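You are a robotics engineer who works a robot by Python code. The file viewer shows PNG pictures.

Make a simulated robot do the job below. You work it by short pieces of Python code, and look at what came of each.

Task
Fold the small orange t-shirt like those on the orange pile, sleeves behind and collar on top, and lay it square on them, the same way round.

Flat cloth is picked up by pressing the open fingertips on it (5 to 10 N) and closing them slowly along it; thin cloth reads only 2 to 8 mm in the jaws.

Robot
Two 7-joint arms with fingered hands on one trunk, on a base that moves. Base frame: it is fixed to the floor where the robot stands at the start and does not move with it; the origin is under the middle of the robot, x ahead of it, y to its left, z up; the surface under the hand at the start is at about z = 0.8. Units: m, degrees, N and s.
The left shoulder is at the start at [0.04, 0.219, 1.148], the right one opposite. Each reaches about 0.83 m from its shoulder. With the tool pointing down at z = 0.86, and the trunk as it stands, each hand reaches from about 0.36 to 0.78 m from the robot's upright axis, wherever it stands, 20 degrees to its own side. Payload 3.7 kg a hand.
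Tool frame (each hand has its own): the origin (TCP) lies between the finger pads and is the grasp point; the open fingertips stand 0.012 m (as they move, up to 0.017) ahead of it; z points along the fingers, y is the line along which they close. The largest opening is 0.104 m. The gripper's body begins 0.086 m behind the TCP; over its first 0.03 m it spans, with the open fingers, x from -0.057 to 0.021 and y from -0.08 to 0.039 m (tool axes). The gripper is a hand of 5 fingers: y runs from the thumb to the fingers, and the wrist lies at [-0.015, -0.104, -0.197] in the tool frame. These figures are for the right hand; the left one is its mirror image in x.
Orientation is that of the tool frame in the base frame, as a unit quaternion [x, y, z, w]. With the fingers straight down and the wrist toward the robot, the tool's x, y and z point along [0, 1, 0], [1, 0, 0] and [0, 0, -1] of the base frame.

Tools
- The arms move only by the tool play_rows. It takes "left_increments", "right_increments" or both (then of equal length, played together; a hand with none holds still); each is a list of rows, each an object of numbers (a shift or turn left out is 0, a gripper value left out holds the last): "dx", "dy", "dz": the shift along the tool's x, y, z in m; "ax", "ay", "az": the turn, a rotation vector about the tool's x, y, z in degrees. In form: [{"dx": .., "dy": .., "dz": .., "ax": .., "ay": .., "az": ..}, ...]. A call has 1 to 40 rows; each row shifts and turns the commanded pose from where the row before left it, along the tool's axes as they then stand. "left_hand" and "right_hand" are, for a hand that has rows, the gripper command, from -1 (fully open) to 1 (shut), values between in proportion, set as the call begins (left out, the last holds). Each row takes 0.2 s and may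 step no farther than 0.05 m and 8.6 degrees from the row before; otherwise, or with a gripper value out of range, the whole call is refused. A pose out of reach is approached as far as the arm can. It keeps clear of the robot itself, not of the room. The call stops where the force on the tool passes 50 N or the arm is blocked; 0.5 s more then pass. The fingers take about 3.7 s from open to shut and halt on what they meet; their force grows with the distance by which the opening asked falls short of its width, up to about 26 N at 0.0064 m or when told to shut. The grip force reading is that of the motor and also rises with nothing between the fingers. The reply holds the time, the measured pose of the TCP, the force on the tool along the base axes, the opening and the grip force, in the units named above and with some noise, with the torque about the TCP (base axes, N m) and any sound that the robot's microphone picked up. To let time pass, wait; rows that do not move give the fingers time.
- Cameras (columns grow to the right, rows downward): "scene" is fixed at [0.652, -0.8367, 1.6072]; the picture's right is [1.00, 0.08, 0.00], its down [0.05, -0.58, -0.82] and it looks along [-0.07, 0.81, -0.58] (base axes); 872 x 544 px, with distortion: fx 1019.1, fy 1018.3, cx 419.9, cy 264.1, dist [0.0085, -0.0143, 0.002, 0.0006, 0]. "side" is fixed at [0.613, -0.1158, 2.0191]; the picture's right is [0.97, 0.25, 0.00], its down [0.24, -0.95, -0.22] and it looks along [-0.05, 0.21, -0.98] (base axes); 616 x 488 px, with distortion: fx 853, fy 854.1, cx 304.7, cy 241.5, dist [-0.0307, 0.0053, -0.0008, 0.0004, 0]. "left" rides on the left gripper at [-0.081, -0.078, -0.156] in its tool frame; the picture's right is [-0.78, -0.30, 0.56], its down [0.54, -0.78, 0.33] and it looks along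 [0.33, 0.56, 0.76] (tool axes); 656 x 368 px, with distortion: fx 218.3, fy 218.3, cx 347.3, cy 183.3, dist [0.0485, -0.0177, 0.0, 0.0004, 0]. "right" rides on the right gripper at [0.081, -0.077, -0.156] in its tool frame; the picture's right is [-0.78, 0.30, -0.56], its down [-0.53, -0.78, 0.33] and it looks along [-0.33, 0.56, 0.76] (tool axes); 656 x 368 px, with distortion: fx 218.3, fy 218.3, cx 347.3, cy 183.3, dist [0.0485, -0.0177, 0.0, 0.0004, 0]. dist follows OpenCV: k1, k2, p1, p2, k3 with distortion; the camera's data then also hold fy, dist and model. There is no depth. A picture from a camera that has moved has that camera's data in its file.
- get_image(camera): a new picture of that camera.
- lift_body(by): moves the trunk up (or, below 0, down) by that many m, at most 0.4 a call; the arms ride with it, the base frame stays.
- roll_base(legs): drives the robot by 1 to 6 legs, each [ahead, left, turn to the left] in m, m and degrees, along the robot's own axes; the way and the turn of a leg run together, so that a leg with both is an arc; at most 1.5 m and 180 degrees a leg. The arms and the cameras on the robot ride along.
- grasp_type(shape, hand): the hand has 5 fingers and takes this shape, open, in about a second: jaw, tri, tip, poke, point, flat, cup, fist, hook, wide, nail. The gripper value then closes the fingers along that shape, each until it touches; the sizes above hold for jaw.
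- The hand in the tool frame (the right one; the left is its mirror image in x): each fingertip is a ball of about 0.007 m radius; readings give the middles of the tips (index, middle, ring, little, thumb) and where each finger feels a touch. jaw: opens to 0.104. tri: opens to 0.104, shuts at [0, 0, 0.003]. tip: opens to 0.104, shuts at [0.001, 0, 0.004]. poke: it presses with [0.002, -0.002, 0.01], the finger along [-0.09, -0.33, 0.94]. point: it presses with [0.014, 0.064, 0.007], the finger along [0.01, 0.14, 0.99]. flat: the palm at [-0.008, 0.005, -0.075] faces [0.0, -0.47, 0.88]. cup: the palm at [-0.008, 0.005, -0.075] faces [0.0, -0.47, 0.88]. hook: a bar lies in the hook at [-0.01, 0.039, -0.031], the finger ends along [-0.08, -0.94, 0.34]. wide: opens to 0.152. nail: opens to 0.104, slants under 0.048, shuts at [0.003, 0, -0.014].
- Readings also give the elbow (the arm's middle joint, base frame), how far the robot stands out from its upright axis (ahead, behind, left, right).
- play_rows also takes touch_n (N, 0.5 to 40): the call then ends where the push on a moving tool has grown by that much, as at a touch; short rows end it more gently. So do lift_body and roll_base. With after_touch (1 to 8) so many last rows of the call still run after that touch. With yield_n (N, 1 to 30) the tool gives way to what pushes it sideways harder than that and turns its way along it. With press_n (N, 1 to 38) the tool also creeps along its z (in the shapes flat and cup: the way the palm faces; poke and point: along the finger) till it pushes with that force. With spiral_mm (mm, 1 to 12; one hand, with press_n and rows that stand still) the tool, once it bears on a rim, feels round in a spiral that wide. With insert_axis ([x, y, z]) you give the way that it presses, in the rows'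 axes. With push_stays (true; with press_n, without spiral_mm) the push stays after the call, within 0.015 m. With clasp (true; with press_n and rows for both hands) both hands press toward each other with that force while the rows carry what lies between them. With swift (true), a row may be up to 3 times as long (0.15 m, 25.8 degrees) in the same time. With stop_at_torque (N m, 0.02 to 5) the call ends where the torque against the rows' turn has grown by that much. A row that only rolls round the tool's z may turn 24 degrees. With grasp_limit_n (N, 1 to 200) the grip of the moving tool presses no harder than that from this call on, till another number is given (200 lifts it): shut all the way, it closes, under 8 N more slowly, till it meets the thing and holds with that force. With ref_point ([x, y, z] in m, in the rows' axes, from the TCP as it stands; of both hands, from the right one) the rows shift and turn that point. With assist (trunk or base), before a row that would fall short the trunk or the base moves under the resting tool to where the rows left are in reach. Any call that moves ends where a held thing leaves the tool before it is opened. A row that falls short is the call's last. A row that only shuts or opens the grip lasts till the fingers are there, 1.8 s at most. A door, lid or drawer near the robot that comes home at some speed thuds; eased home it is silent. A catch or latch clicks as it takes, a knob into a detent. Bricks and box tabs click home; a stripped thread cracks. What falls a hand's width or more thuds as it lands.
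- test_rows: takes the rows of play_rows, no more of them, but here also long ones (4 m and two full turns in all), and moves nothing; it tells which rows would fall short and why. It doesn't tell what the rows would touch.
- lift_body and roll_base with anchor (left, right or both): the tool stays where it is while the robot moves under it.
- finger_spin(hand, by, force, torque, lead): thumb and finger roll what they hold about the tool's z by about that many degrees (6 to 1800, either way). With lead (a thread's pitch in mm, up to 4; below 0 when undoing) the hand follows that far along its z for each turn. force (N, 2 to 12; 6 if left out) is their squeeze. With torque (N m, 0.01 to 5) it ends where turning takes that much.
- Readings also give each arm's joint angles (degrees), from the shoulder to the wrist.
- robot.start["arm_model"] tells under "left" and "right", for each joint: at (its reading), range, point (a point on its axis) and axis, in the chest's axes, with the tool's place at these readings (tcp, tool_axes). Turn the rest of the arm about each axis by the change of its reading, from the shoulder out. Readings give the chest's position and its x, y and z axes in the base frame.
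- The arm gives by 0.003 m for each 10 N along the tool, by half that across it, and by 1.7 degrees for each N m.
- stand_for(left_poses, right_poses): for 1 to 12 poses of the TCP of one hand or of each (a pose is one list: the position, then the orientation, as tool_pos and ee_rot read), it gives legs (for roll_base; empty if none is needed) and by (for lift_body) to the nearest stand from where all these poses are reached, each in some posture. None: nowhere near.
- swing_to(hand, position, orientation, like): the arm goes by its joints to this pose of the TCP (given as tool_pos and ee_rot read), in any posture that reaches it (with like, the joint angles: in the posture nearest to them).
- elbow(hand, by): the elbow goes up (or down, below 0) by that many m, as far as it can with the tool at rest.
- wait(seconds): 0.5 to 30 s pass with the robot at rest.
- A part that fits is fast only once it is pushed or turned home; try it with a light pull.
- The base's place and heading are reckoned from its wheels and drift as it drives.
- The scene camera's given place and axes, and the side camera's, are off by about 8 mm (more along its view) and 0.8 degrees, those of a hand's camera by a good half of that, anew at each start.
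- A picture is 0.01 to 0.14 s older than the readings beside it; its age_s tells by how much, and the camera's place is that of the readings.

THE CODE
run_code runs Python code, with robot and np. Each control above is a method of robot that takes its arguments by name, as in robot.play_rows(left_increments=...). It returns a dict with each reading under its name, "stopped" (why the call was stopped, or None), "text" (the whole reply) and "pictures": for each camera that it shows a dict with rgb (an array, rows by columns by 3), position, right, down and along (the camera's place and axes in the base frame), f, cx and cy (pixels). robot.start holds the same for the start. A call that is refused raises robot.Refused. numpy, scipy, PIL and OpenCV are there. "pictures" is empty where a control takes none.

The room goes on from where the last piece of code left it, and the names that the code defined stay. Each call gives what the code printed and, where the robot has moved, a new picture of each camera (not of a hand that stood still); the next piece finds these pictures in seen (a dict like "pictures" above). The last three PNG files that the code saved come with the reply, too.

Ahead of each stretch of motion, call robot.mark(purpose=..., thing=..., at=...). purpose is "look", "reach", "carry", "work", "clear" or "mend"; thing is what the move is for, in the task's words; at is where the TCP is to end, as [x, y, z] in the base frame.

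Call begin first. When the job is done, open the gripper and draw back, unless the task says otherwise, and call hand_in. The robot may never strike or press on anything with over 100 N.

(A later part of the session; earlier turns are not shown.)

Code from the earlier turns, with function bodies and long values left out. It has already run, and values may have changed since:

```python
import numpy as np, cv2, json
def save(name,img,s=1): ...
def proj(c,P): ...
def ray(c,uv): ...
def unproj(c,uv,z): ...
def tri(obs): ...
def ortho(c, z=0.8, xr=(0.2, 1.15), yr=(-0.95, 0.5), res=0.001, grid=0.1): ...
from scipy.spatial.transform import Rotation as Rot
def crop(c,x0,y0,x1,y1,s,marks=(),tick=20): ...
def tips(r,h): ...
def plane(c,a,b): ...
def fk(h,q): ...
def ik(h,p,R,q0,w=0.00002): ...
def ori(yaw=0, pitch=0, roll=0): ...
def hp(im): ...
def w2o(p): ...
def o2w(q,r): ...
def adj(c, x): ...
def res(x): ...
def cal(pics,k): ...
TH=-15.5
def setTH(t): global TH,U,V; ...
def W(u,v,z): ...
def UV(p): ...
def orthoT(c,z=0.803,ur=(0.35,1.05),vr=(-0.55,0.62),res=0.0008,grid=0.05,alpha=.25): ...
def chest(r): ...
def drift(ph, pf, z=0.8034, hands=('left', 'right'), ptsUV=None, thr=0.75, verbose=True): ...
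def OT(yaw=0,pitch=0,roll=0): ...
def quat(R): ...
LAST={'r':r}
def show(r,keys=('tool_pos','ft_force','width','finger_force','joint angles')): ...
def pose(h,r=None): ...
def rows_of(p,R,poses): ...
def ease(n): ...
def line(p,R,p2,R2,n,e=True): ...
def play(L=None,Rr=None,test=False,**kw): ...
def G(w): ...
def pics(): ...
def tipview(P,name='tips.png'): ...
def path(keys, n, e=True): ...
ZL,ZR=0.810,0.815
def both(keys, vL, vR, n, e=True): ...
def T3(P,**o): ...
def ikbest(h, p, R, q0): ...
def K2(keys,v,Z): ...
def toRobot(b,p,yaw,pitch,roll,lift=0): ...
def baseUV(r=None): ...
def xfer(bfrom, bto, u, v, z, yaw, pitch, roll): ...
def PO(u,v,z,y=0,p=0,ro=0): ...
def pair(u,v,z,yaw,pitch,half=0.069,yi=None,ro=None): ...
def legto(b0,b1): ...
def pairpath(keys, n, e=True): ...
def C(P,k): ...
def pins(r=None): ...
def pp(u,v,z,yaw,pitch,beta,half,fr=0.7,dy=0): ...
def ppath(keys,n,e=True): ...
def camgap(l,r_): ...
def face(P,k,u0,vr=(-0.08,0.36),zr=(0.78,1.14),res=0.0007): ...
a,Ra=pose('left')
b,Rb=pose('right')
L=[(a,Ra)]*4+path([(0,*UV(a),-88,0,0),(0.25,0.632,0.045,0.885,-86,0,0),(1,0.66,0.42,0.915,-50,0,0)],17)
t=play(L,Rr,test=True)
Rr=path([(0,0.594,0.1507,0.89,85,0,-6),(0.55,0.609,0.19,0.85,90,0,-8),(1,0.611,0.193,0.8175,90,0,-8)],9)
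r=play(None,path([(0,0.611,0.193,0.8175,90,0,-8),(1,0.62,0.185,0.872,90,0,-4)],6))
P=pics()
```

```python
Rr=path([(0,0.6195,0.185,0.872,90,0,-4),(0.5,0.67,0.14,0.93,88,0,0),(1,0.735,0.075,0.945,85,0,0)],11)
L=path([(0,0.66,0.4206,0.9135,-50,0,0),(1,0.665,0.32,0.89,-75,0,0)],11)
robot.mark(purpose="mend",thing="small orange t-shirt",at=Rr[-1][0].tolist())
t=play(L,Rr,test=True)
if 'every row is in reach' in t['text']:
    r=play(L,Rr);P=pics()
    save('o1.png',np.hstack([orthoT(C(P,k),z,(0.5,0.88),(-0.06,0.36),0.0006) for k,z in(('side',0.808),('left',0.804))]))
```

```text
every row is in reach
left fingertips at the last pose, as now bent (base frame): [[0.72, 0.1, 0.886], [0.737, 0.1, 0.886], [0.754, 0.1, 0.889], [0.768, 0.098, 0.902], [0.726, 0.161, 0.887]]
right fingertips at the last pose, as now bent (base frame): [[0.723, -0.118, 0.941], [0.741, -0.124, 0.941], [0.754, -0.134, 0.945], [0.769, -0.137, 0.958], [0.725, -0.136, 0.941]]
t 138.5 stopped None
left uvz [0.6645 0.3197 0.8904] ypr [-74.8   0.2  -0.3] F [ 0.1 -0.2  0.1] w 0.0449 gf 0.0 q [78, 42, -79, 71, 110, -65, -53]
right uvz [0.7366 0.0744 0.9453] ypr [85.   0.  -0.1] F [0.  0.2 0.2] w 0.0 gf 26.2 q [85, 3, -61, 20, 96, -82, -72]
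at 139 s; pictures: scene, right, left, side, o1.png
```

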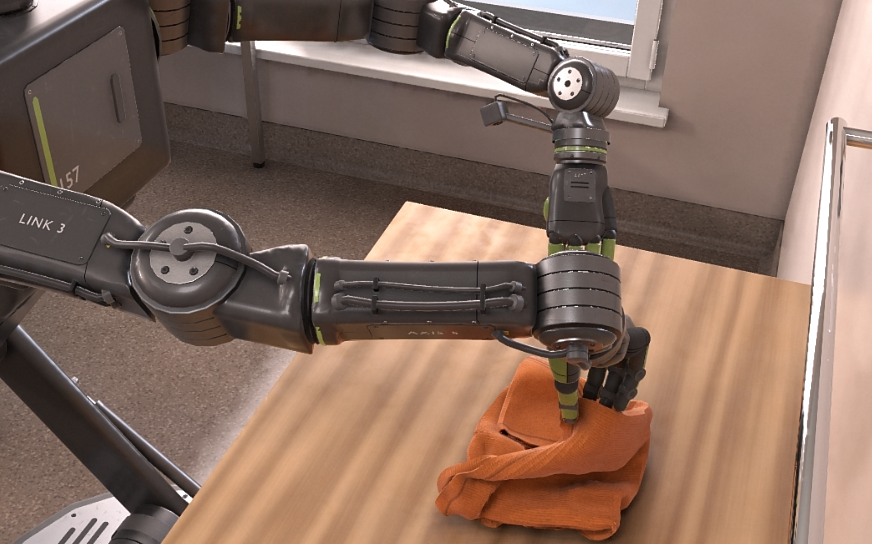

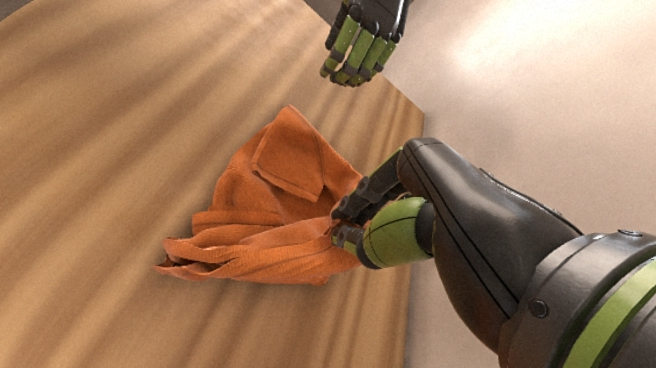

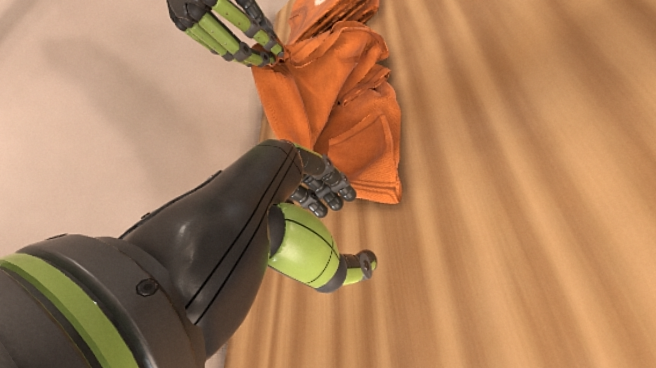

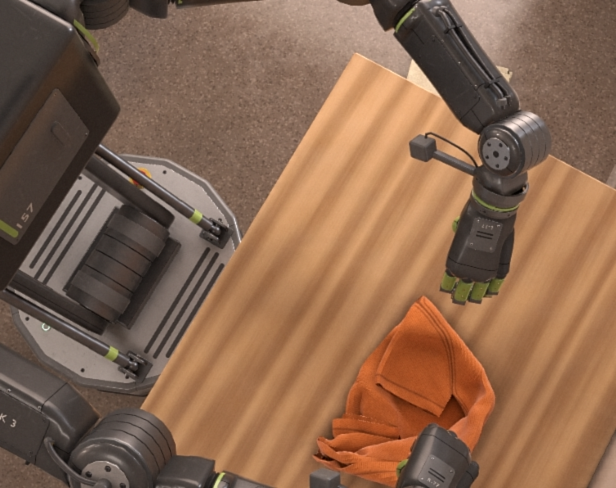

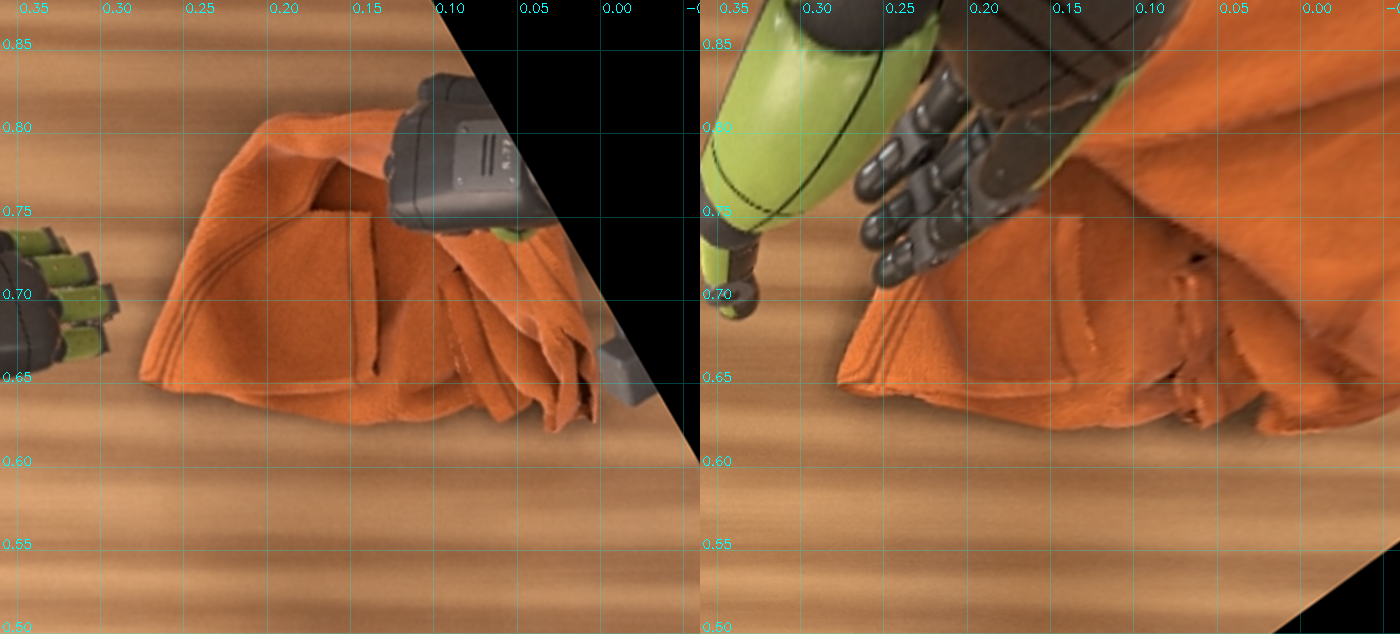

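```python
L=path([(0,0.6645,0.32,0.89,-75,0,0),(0.7,0.673,0.26,0.86,-14,0,0),(1,0.675,0.251,0.822,-5,0,0)],14)
print(min(camgap(x,pose('right')) for x in L))
robot.mark(purpose="mend",thing="small orange t-shirt",at=W(0.675,0.251,0.812).tolist())
r=play(L,None,left_hand=G(0.036))
r=robot.play_rows(left_increments=[{}]*5,press_n=6);show(r)
r=robot.play_rows(left_increments=[{}]*8,press_n=6,left_hand=1);show(r);print(r['left_fingertips'])
P=pics();tipview(P)
```

```text
0.22212773839472175
t 141.9 stopped None
left uvz [0.675  0.2506 0.8217] ypr [-5.1  0.   0.3] F [-0.3 -0.6  0.2] w 0.0374 gf 0.0 q [75, 34, -92, 91, 43, -61, 65]
right uvz [0.7367 0.074  0.9451] ypr [85.   0.  -0.1] F [-0.1  0.5 -0.1] w 0.0 gf 26.0 q [85, 3, -61, 20, 96, -82, -72]
t 143.4 stopped None
left uvz [0.6753 0.2505 0.8116] ypr [-5.2  0.1  0.3] F [-0.5  0.9  3.7] w 0.0366 gf 0.1 q [74, 34, -92, 90, 42, -60, 66]
right uvz [0.7363 0.0742 0.9453] ypr [85.   0.  -0.1] F [-0.1  0.3  0. ] w 0.0 gf 26.1 q [85, 2, -61, 20, 96, -82, -72]
t 146.9 stopped None
left uvz [0.6753 0.2492 0.8123] ypr [-5.3  0.2  0.3] F [-1.  -0.7  5.8] w 0.0 gf 26.0 q [74, 34, -92, 90, 42, -60, 66]
right uvz [0.7359 0.0742 0.9455] ypr [85.   0.  -0.1] F [-0.2  0.3  0. ] w 0.0 gf 26.2 q [85, 2, -61, 20, 96, -82, -72]
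[[-0.0057, 0.0052, 0.0052], [0.0122, 0.0048, 0.0049], [0.0281, 0.0005, -0.0003], [0.0428, 0.0006, -0.0124], [0.0008, -0.0106, 0.0034]]
at 147 s; pictures: scene, left, side, tips.png
```

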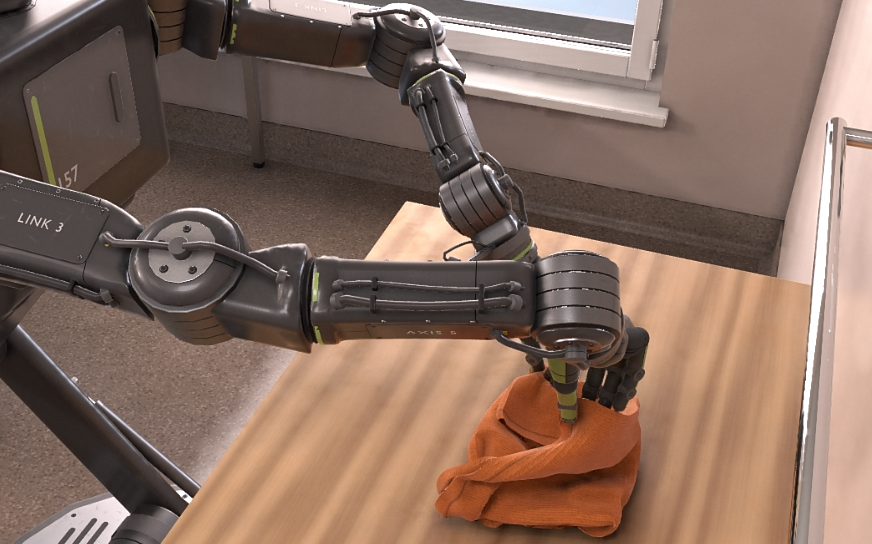

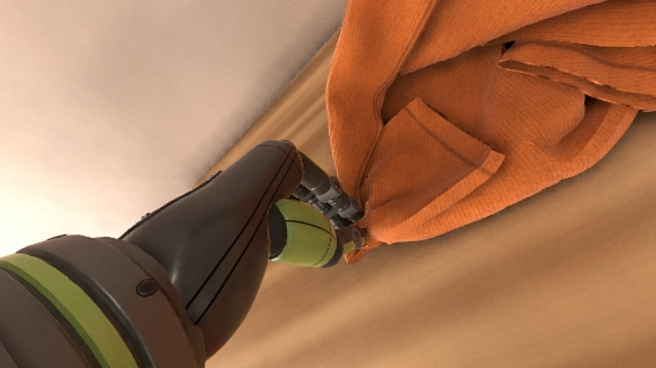

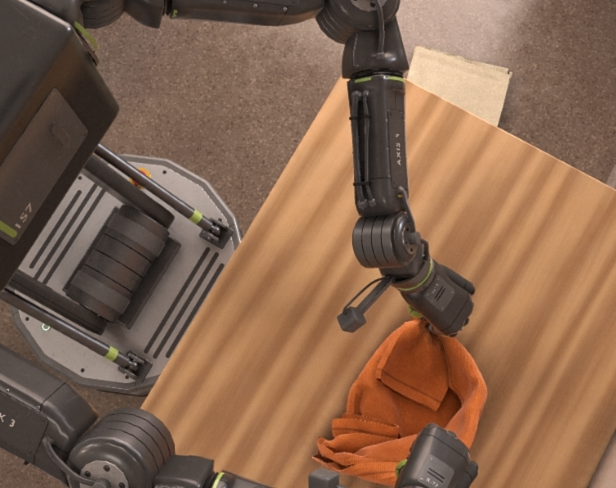

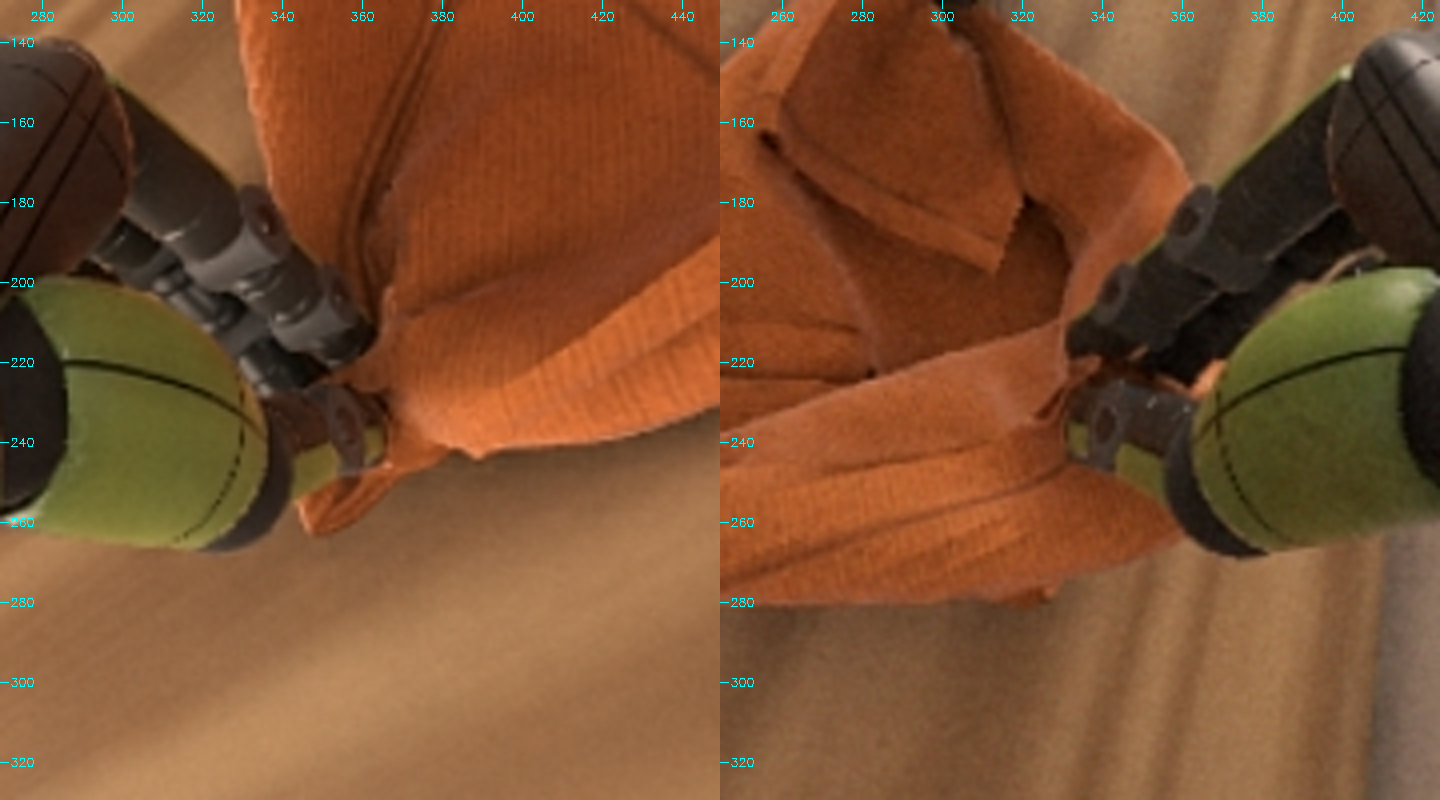

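```python
P=pics()
save('a.png',P['scene']['rgb']); save('b.png',P['side']['rgb'])
save('c.png',np.vstack([P['left']['rgb'],P['right']['rgb']]))
print(LAST.keys() if isinstance(LAST,dict) else LAST)
```

```text
dict_keys(['r'])
at 147 s; pictures: a.png, b.png, c.png
```

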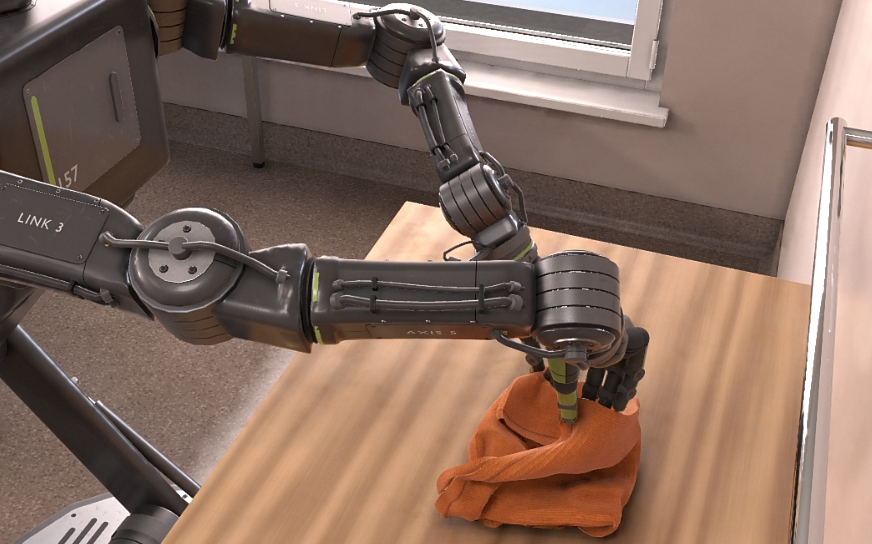

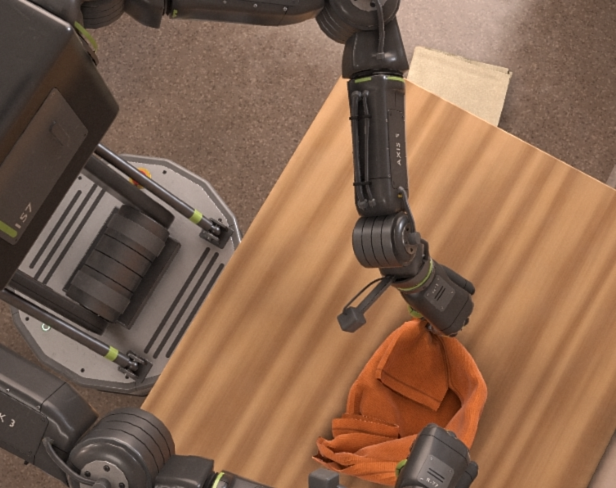

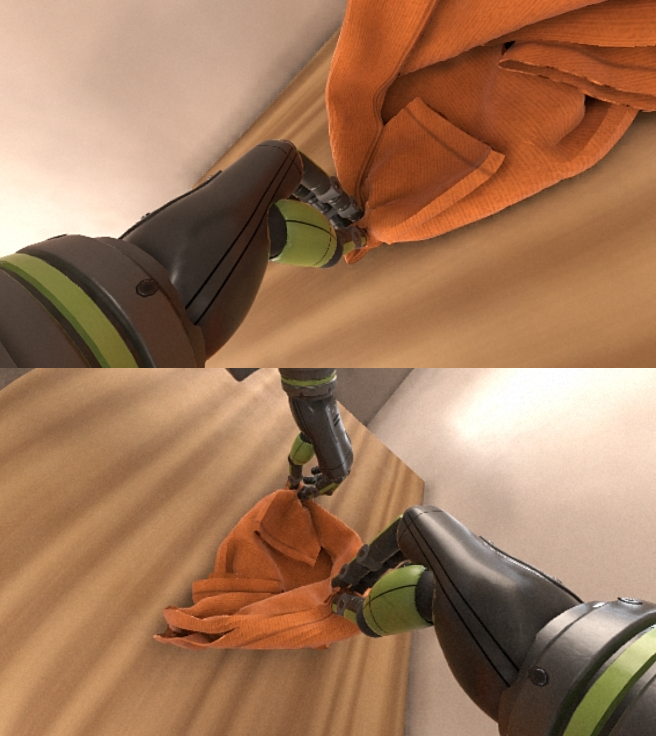

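```python
show(LAST['r']);print(baseUV())
print(LAST['r']['text'])
Lp=path([(0,0.675,0.249,0.812,-5,0,0),(0.35,0.672,0.285,0.96,-20,0,0),(1,0.66,0.375,1.19,-45,0,0)],20)
Rp=path([(0,0.736,0.074,0.9455,85,0,0),(0.35,0.71,0.065,0.99,81,0,0),(1,0.66,0.055,1.19,70,0,0)],20)
play(Lp,Rp,test=True)
print([round(camgap(l,r),3) for l,r in zip(Lp,Rp)])
```

```text
t 146.9 stopped None
left uvz [0.6753 0.2492 0.8123] ypr [-5.3  0.2  0.3] F [-1.  -0.7  5.8] w 0.0 gf 26.0 q [74, 34, -92, 90, 42, -60, 66]
right uvz [0.7359 0.0742 0.9455] ypr [85.   0.  -0.1] F [-0.2  0.3  0. ] w 0.0 gf 26.2 q [85, 2, -61, 20, 96, -82, -72]
[ 0.09307649  0.12875642 -0.6       ]
clock: 146.9
left_tool_pos: [0.7173, 0.0597, 0.8123]
left_ee_rot: [0.823, 0.568, 0.003, 0.0]
left_ft_force: [-1.1, -0.4, 5.8]
left_mean force: [-0.77, -0.26, 5.92]
left_moment: [-0.06, -0.03, -0.02]
left_width: 0.0
left_finger_force: 26.0
left_shape: jaw
left_fingertips: [[-0.0057, 0.0052, 0.0052], [0.0122, 0.0048, 0.0049], [0.0281, 0.0005, -0.0003], [0.0428, 0.0006, -0.0124], [0.0008, -0.0106, 0.0034]]
left_joint angles: [74.1, 33.5, -92.3, 89.8, 42.2, -59.5, 65.6]
left_elbow: [0.523, 0.381, 1.0719]
right_tool_pos: [0.729, -0.1252, 0.9455]
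right_ee_rot: [0.178, 0.984, 0.0, 0.001]
right_ft_force: [-0.1, 0.3, 0.0]
right_mean force: [-0.02, 0.33, 0.02]
right_moment: [-0.03, -0.01, 0.0]
right_width: 0.0
right_finger_force: 26.2
right_shape: jaw
right_fingertips: [[0.0073, 0.0039, 0.0042], [-0.0125, 0.0053, 0.005], [-0.0285, -0.0003, 0.0008], [-0.0433, 0.0018, -0.0112], [-0.001, -0.0123, 0.0039]]
right_joint angles: [85.1, 2.5, -60.9, 19.6, 95.9, -82.2, -71.7]
right_elbow: [0.4109, -0.204, 1.131]
left joints allow a turn about the tool's z of: [110.0, -110.0]
trunk travel left (down, up): [-0.385, 0.087]
robot x, y, heading: [0.1241, 0.0992, -16.1]
stands out: [0.7, 0.35, 0.45, 0.29]
chest position: [0.1291, 0.1004, 1.1476]
chest axes: [[0.9617, -0.274, -0.0026], [0.274, 0.9617, -0.0003], [0.0026, -0.0004, 1.0]]
every row is in reach
left fingertips at the last pose, as now bent (base frame): [[0.735, 0.18, 1.181], [0.75, 0.189, 1.181], [0.762, 0.201, 1.186], [0.775, 0.208, 1.198], [0.733, 0.197, 1.182]]
right fingertips at the last pose, as now bent (base frame): [[0.645, -0.116, 1.186], [0.662, -0.125, 1.185], [0.672, -0.138, 1.189], [0.685, -0.145, 1.202], [0.643, -0.132, 1.186]]
[np.float64(0.227), np.float64(0.225), np.float64(0.225), np.float64(0.227), np.float64(0.231), np.float64(0.236), np.float64(0.244), np.float64(0.253), np.float64(0.263), np.float64(0.275), np.float64(0.286), np.float64(0.298), np.float64(0.31), np.float64(0.322), np.float64(0.332), np.float64(0.343), np.float64(0.352), np.float64(0.36), np.float64(0.367), np.float64(0.373)]
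at 147 s; pictures: scene, side
```

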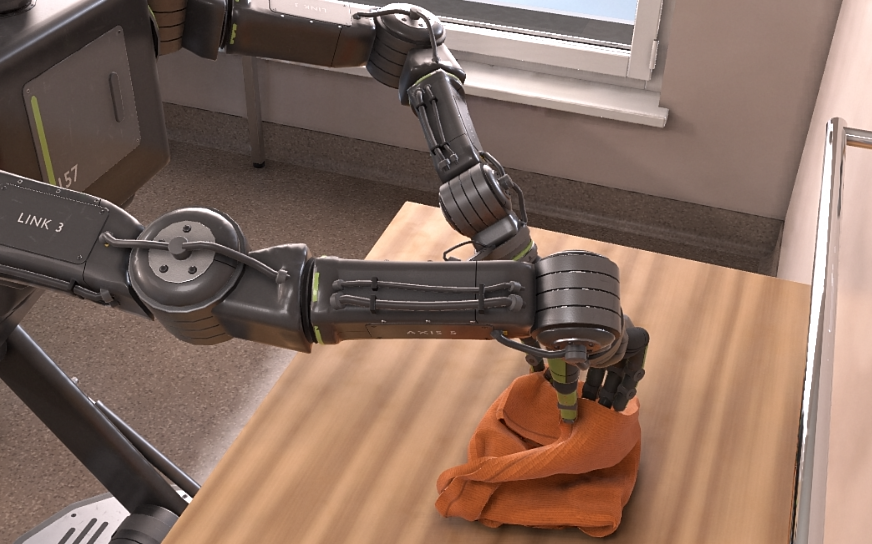

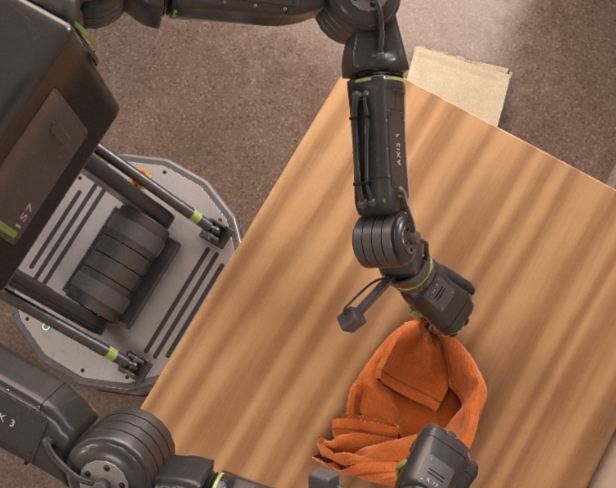

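```python
robot.mark(purpose='mend',thing='small orange t-shirt: lift one edge so it hangs open',at=W(0.66,0.375,1.19).tolist())
r=play(Lp,Rp)
```

```text
t 151.3 stopped None
left uvz [0.6602 0.3759 1.1865] ypr [-45.    0.1  -0.4] F [ 0.3 -4.9 -0.1] w 0.0 gf 26.2 q [107, 44, -71, 68, 102, -87, -15]
right uvz [0.6579 0.0581 1.1902] ypr [70.5  0.1  0.1] F [-0.3  4.8 -0.1] w 0.0 gf 26.1 q [102, 19, -59, 56, 99, -93, -27]
at 151 s; pictures: scene, right, left, side
```

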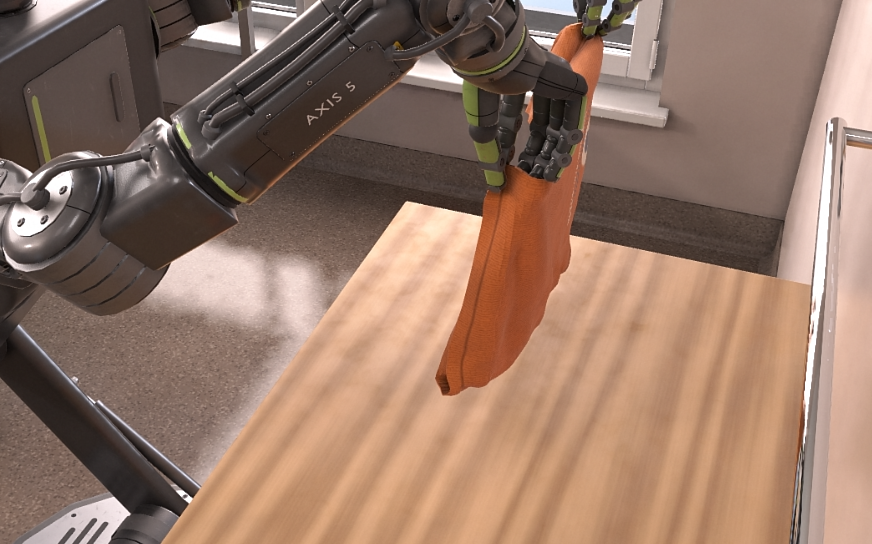

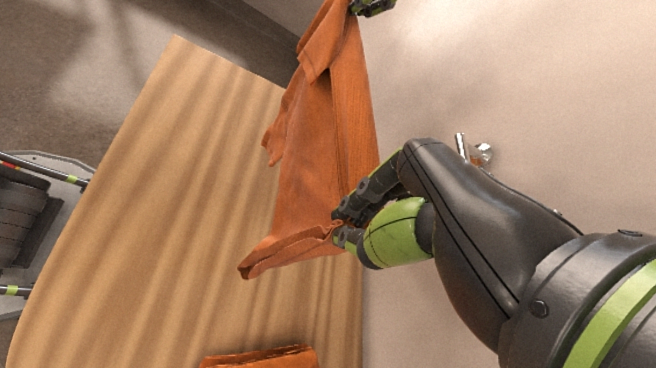

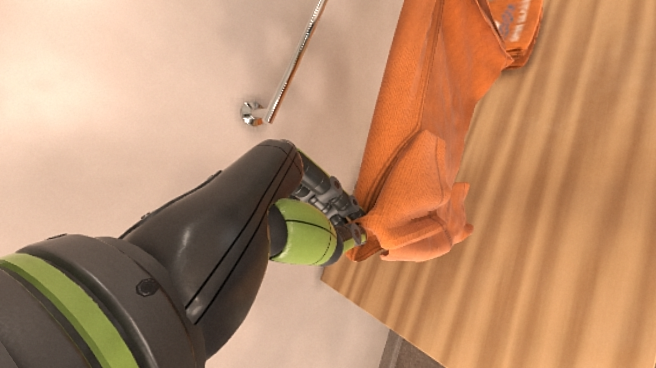

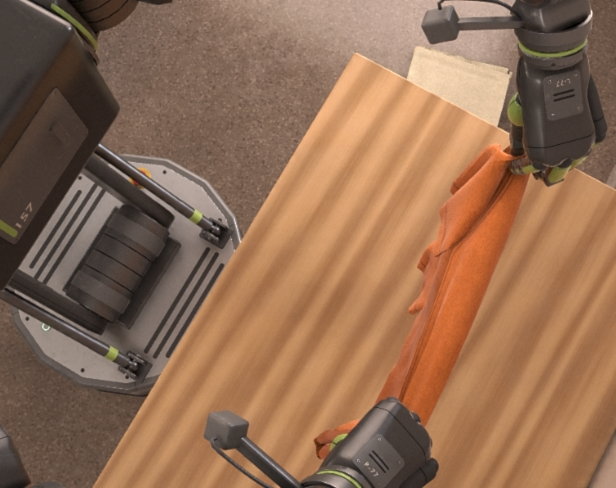

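```python
P=pics()
save('a.png',np.hstack([crop(P['left'],300,0,560,280,3),crop(P['right'],200,0,460,280,3)]))
save('b.png',crop(P['side'],290,120,600,488,3))
save('c.png',crop(P['scene'],400,0,660,420,2.5))
```

```text
at 152 s; pictures: a.png, b.png, c.png
```

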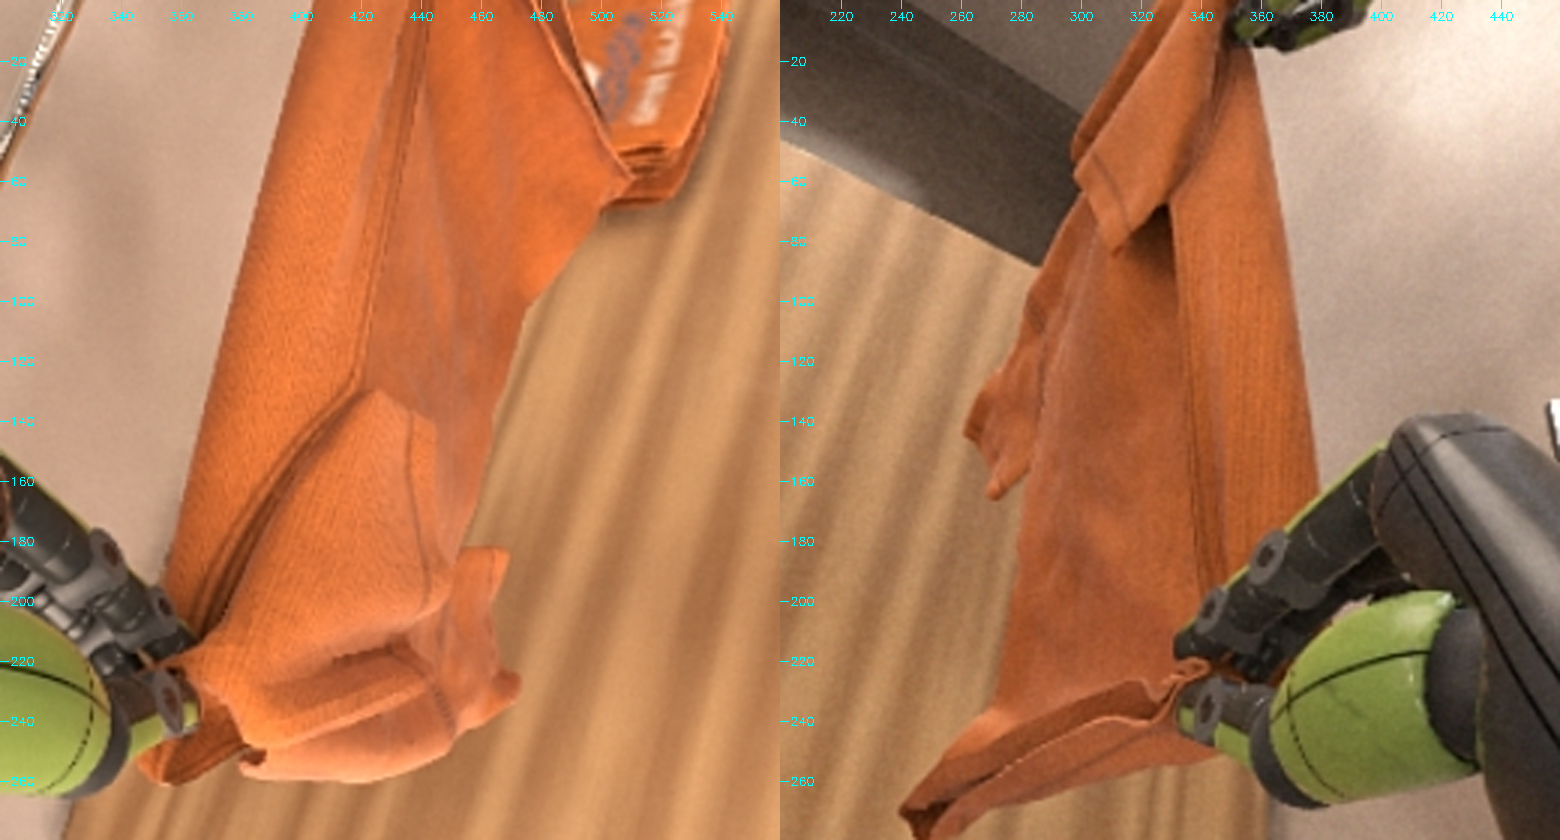

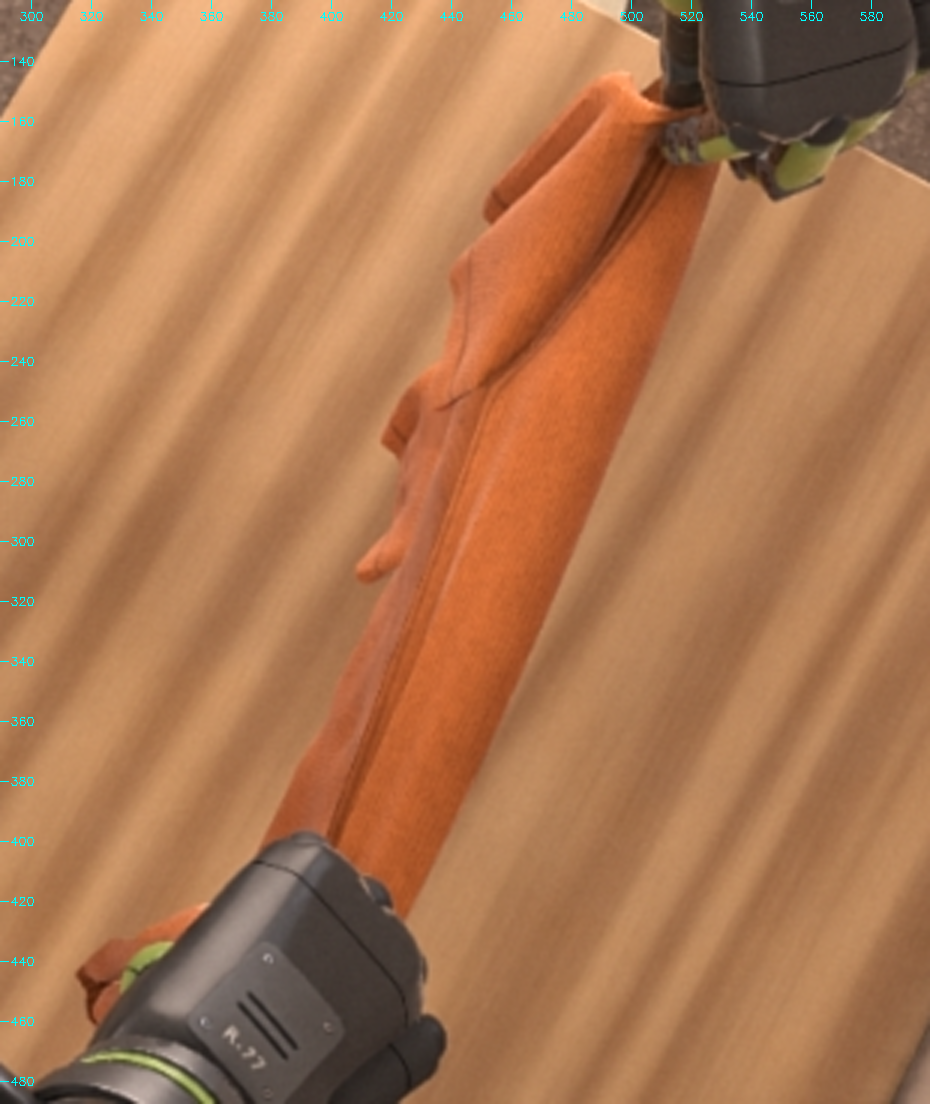

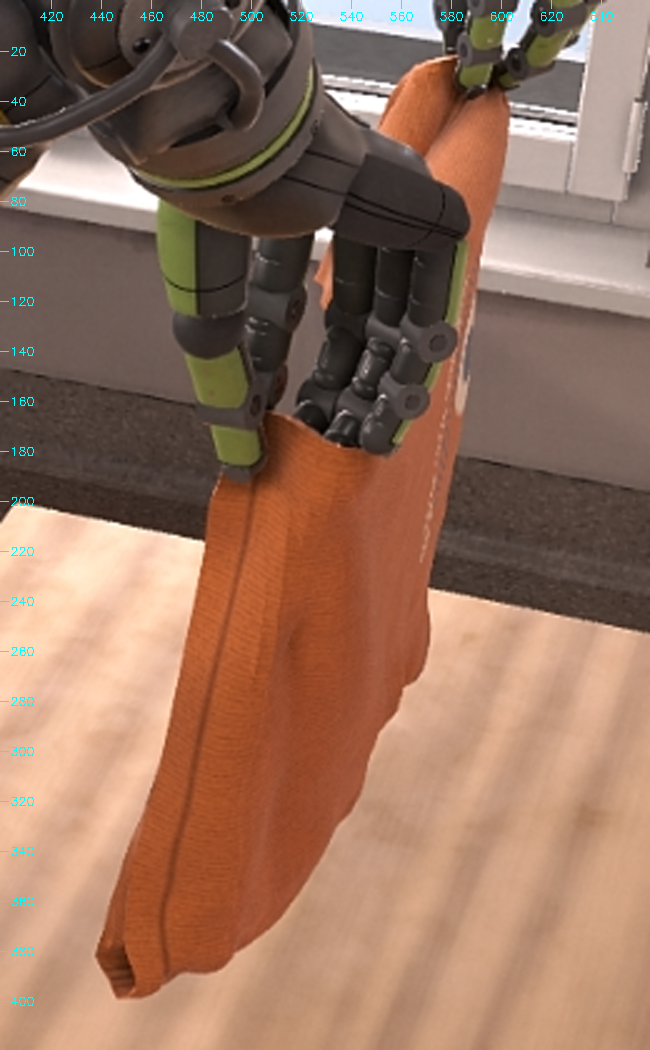

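```python
print('armpit1');T3(P,left=(420,127),right=(330,68),side=(453,248))
print('sl1 low');T3(P,left=(441,140),right=(311,84),side=(437,255))
print('sl1 up');T3(P,left=(447,197),right=(298,57),side=(440,208))
print('hem2');T3(P,scene=(446,396),right=(243,277),left=(510,60),side=(319,455))
print('sl2 a');T3(P,right=(262,143),left=(472,228),side=(418,268))
print('sl2 b');T3(P,right=(271,165),left=(467,184),side=(410,312))
for h,k in(('left','left'),('right','right')):
    print(h,UV(pose(h)[0]),[proj(C(P,c),pose(h)[0]).round(0) for c in ('side','scene','left','right')])
a=face(P,'right',0.645,vr=(-0.02,0.48),zr=(0.80,1.24));b=face(P,'left',0.645,vr=(-0.02,0.48),zr=(0.80,1.24))
save('a.png',np.hstack([a,b]))
```

```text
armpit1
[0.6445 0.2654 1.1584] [[-0.9, 1.0], [-0.2, -1.1], [-0.8, 1.5]]
sl1 low
[0.6342 0.2599 1.1246] [[-1.0, 0.5], [-0.2, -0.5], [-0.8, 0.5]]
sl1 up
[0.6144 0.3141 1.1086] [[1.4, -0.7], [-0.4, 0.1], [1.8, -0.4]]
hem2
[0.6294 0.0141 0.963 ] [[-2.1, 1.3], [-0.6, -0.9], [-3.7, -0.1], [-1.7, -1.5]]
sl2 a
[0.627  0.3002 0.8612] [[-0.9, 0.7], [-0.6, -1.2], [1.3, -2.6]]
sl2 b
[0.6463 0.2308 0.9056] [[-1.3, -0.1], [-0.8, -0.5], [1.0, -0.4]]
left [0.6601573  0.37589033 1.1865    ] [array([521., 159.]), array([591.,  27.]), array([352., 225.]), array([354.,   3.])]
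right [0.65789314 0.0581284  1.1902    ] [array([367., 435.]), array([502., 165.]), array([459., -67.]), array([346., 221.])]
at 152 s; pictures: a.png
```

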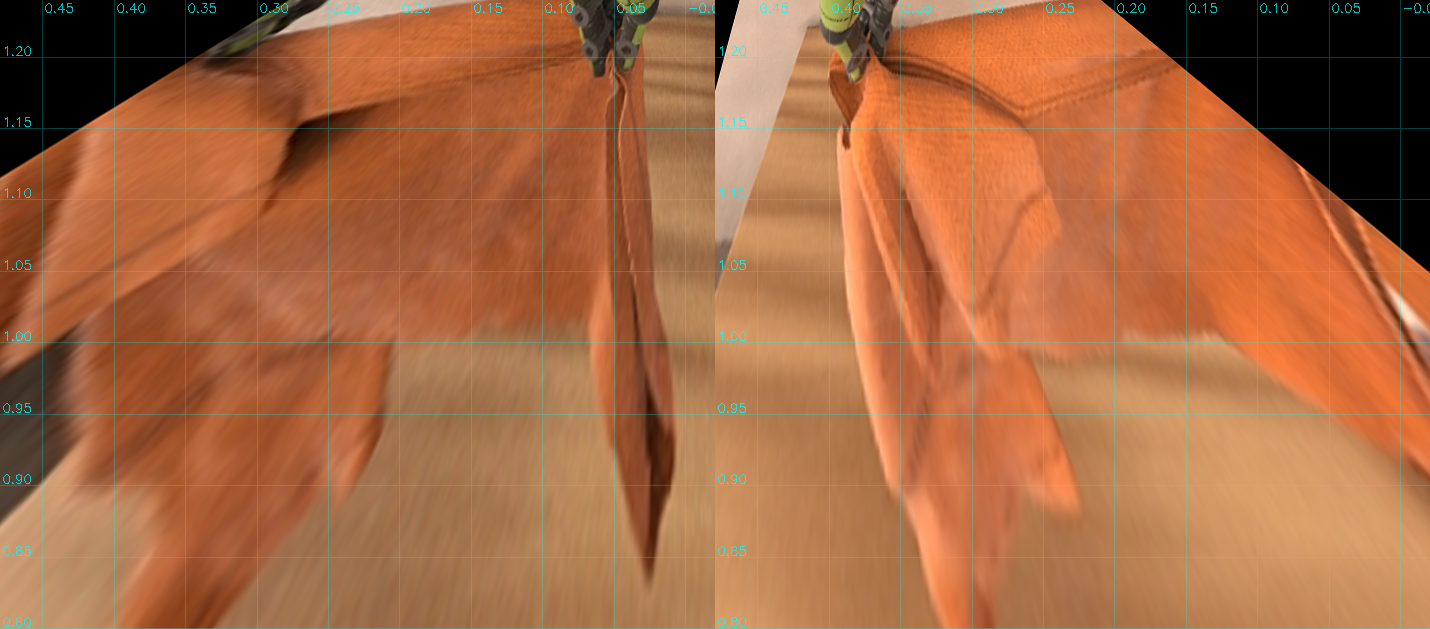

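```python
def inchest(b,p,R,zc=1.1476):
    a=np.radians(b[2]+TH);Rz=Rot.from_euler('z',a).as_matrix();o=W(b[0],b[1],zc)+Rz@[0.005,0,0]
    return Rz.T@(p-o),Rz.T@R
QS={'left':np.array([74,34,-70,90,50,-70,40.]),'right':np.array([74,34,-70,90,50,-70,40.])}
def reach(h,b,p,R,zc=1.1476):
    pc,Rc=inchest(b,p,R,zc);q,e=ikbest(h,pc,Rc,QS[h]);return q,e
# floor things
c=C(P,'scene')
for px in [(258,166),(165,110),(500,205),(780,262)]:
    print(px,UV(unproj(c,np.array(px,float),0.0)).round(2))
c=C(P,'side')
for px in [(417,47),(510,68)]:
    print(px,UV(unproj(c,np.array(px,float),0.0)).round(2))
for b in [(0.18,0.55,-45),(0.18,0.60,-58),(0.18,0.66,-58),(0.2,0.5,-40),(0.2,0.45,-30)]:
    print('stand',b)
    for nm,v,pt_ in [('hem',0.07,0),('hem',0.07,20),('sh',0.43,0),('sh',0.43,40)]:
        l,r_=pair(0.676,v,ZL,-90,pt_,0.07)
        ql,el=reach('left',b,*l);qr,er=reach('right',b,*r_)
        print('  ',nm,pt_,'L',round(el,4),ql.round().astype(int),'R',round(er,4),qr.round().astype(int))
```

```text
(258, 166) [[-0.57  1.77  0.  ]]
(165, 110) [[-1.05  1.99  0.  ]]
(500, 205) [[0.19 1.83 0.  ]]
(780, 262) [[0.99 1.83 0.  ]]
(417, 47) [[0.36 0.99 0.  ]]
(510, 68) [[0.59 1.05 0.  ]]
stand (0.18, 0.55, -45)
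   hem 0 L 0.0596 [ 75  -1 -66   8 101 -51 -62] R 0.0 [ 65   7 -74  62  26 -78  89]
   hem 20 L 0.0381 [ 71   2 -67   8 125 -47 -84] R 0.0 [ 63   4 -82  64   6 -84  97]
   sh 0 L 0.0 [ 43  57 -46  79  99 -68 -50] R 0.0221 [  59  -20  -90   78   24 -105  123]
   sh 40 L 0.0 [  61   68 -100   73   11   53   50] R 0.072 [  31  -20  -90   76  -43 -108   93]
stand (0.18, 0.6, -58)
   hem 0 L 0.0521 [ 75  10 -65   8 102 -52 -60] R 0.0029 [ 75 -20 -90  17  47 -54  73]
   hem 20 L 0.0297 [ 71  13 -67   8 130 -47 -83] R 0.0 [ 68 -18 -88  31  13 -62  91]
   sh 0 L 0.0 [ 38  73 -52  85 111 -55 -49] R 0.0423 [ 57 -20 -90  79  20 -94 113]
   sh 40 L 0.0 [ 50  80 -93  79  21  50  42] R 0.0781 [ 27 -20 -90  77 -49 -94  89]
stand (0.18, 0.66, -58)
   hem 0 L 0.0864 [ 75   6 -68   8 104 -43 -58] R 0.0246 [ 74 -20 -76   8  40 -45  63]
   hem 20 L 0.0631 [ 71   9 -70   8 131 -38 -81] R 0.0113 [ 70 -20 -90  15  19 -47  86]
   sh 0 L 0.0 [ 41  61 -45  78 100 -62 -43] R 0.0201 [ 62 -20 -90  72  25 -92 110]
   sh 40 L 0.0 [ 55  72 -94  76  19  45  46] R 0.0566 [ 36 -20 -90  73 -39 -97  92]
stand (0.2, 0.5, -40)
   hem 0 L 0.0379 [ 75  -4 -75   8 109 -56 -63] R 0.0 [ 60  15 -72  81  23 -90  97]
   hem 20 L 0.017 [ 71   0 -72   8 130 -53 -85] R 0.0 [ 59  11 -81  81   4 -97 101]
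   sh 0 L 0.0 [ 42  59 -47  85 101 -68 -51] R 0.0242 [  56  -20  -90   82   23 -111  129]
   sh 40 L 0.0 [  62   68 -101   76    8   54   50] R 0.0781 [  25  -20  -89   78  -50 -112   92]
stand (0.2, 0.45, -30)
   hem 0 L 0.0397 [ 75 -11 -68   8 101 -58 -66] R 0.0 [  56   25  -71   95   22 -100  107]
   hem 20 L 0.0204 [ 70  -7 -64   8 119 -55 -86] R 0.0 [  81   15 -113   92   34 -100  133]
   sh 0 L 0.0 [ 47  49 -48  79  97 -76 -56] R 0.0224 [  63  -20  -95   80   37 -112  143]
   sh 40 L 0.0 [ 22  39 -11  68 116 -80 -93] R 0.0882 [  20  -20  -83   77  -58 -112   92]
at 152 s; pictures: none, as the robot has not moved
```

```python
KL=[(0,0.660,0.376,1.1865,-45,0,0),(0.55,0.50,0.385,1.17,-50,0,0),(1,0.445,0.39,1.125,-55,0,0)]
KR=[(0,0.658,0.058,1.190,70.5,0,0),(0.55,0.50,0.071,1.174,70,0,0),(1,0.445,0.077,1.13,70,0,0)]
La=path(KL,10);Ra=path(KR,10)
lay=[(0,0.445,1.125),(0.3,0.55,1.05),(0.6,0.645,0.965),(0.87,0.72,0.875),(1,0.755,0.825)]
Lb=path([(s,u,0.39,z,-55,0,0) for s,u,z in lay],18);Rb=path([(s,u,0.077,z+0.005,70,0,0) for s,u,z in lay],18)
play(La+Lb,Ra+Rb,test=True)
b=baseUV()
for i in (9,18,27):
    print(reach('left',b,*(La+Lb)[i]),reach('right',b,*(Ra+Rb)[i]),camgap((La+Lb)[i],(Ra+Rb)[i]))
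```

```text
right hand would fall short: row 28 (row 28: the arm is stretched; short by 0.003 m and 0.0 degrees; the last pose is in reach with the trunk moved by -0.05 m; with assist the robot looks for a place from which the rows are in reach)
left fingertips at the last pose, as now bent (base frame): [[0.83, 0.17, 0.82], [0.847, 0.176, 0.82], [0.86, 0.187, 0.825], [0.874, 0.191, 0.837], [0.83, 0.186, 0.821]]
right fingertips at the last pose, as now bent (base frame): [[0.745, -0.126, 0.826], [0.762, -0.135, 0.825], [0.773, -0.147, 0.829], [0.785, -0.156, 0.842], [0.744, -0.143, 0.827]]
(array([ 82.59258543,  76.91562931, -43.7536131 , 119.77076365,
       113.97284852, -87.35161161,  -4.86471924]), np.float64(4.0350635179828515e-06)) (array([ 88.42875318,  34.79593177, -49.52904802, 118.4307673 ,
        99.0289293 , -89.36765465,  15.54311482]), np.float64(1.7621104904568277e-06)) 0.38674464864066344
(array([ 67.69713173,  56.68777774, -49.88927751,  92.02685205,
        93.39709235, -77.50452997, -24.33241061]), np.float64(3.981739241685037e-06)) (array([ 74.75204031,  27.98866315, -57.65443149,  87.96357758,
        85.25874434, -78.41828923, -16.5294781 ]), np.float64(3.4779954362051196e-06)) 0.38674464864066344
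(array([ 66.96675254,  24.56321542, -45.82328555,  30.31696546,
        83.21404843, -68.4488138 , -63.08330287]), np.float64(1.7459619967006487e-05)) (array([ 76.61260922,  -3.45834265, -61.01346534,   7.61908726,
        94.12469797, -64.32068149, -71.2671767 ]), np.float64(0.002999176105106933)) 0.38674464864066344
at 152 s; pictures: scene, side
```

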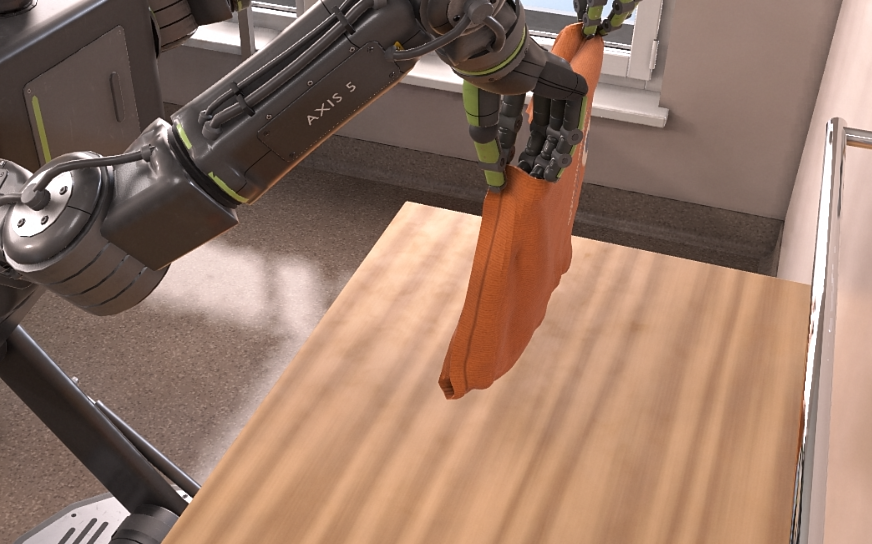

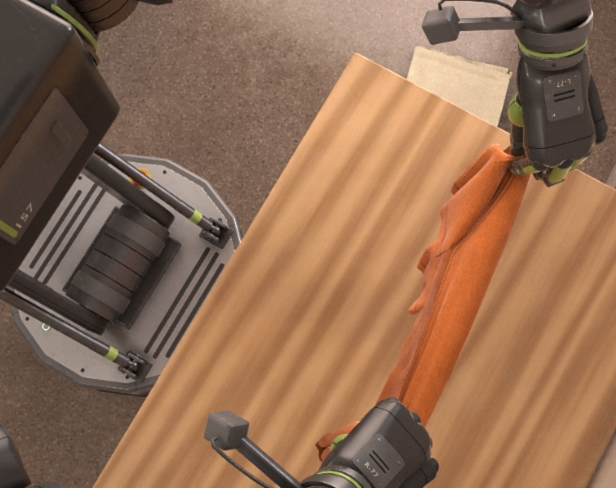

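```python
robot.mark(purpose='mend',thing='small orange t-shirt: lay it face down with one side folded',at=W(0.755,0.39,0.812).tolist())
La=line(*pose('left'),W(0.445,0.39,1.185),OT(-55),10);Ra=line(*pose('right'),W(0.445,0.077,1.19),OT(70),10)
r=play(La,Ra)
r=robot.lift_body(by=-0.06);show(r)
lay=[(0,0.445,1.125),(0.33,0.55,1.05),(0.68,0.645,0.965),(1,0.715,0.882)]
Lb=path([(s,u,0.39,z,-55,0,0) for s,u,z in lay],15);Rb=path([(s,u,0.077,z+0.005,70,0,0) for s,u,z in lay],15)
r=play(Lb,Rb)
```

```text
t 154.8 stopped None
left uvz [0.4454 0.3909 1.1852] ypr [-54.8  -0.1   0.4] F [ 0.3 -3.4  0.2] w 0.0 gf 26.2 q [108, 72, -61, 112, 119, -92, -3]
right uvz [0.4461 0.0775 1.1895] ypr [69.8  0.1 -0.3] F [0.1 3.4 0. ] w 0.0 gf 26.2 q [101, 35, -54, 111, 107, -89, 14]
t 156.1 stopped None
left uvz [0.4452 0.3913 1.126 ] ypr [-54.9  -0.2   0.2] F [ 0.3 -3.   0.1] w 0.0 gf 26.4 q [111, 72, -64, 112, 120, -92, -3]
right uvz [0.4456 0.0776 1.1289] ypr [69.8  0.1 -0.2] F [-0.2  3.8 -0.3] w 0.0 gf 26.2 q [102, 36, -54, 111, 108, -89, 14]
t 159.6 stopped None
left uvz [0.7159 0.3885 0.8811] ypr [-55.3   0.1  -0. ] F [ 0.4 -3.2  0.3] w 0.0 gf 26.1 q [82, 43, -76, 61, 104, -66, -42]
right uvz [0.7143 0.0754 0.8873] ypr [70.  -0.2  0.5] F [-0.2  3.9 -0.1] w 0.0 gf 25.8 q [78, 17, -64, 54, 90, -72, -39]
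at 160 s; pictures: scene, right, left, side
```

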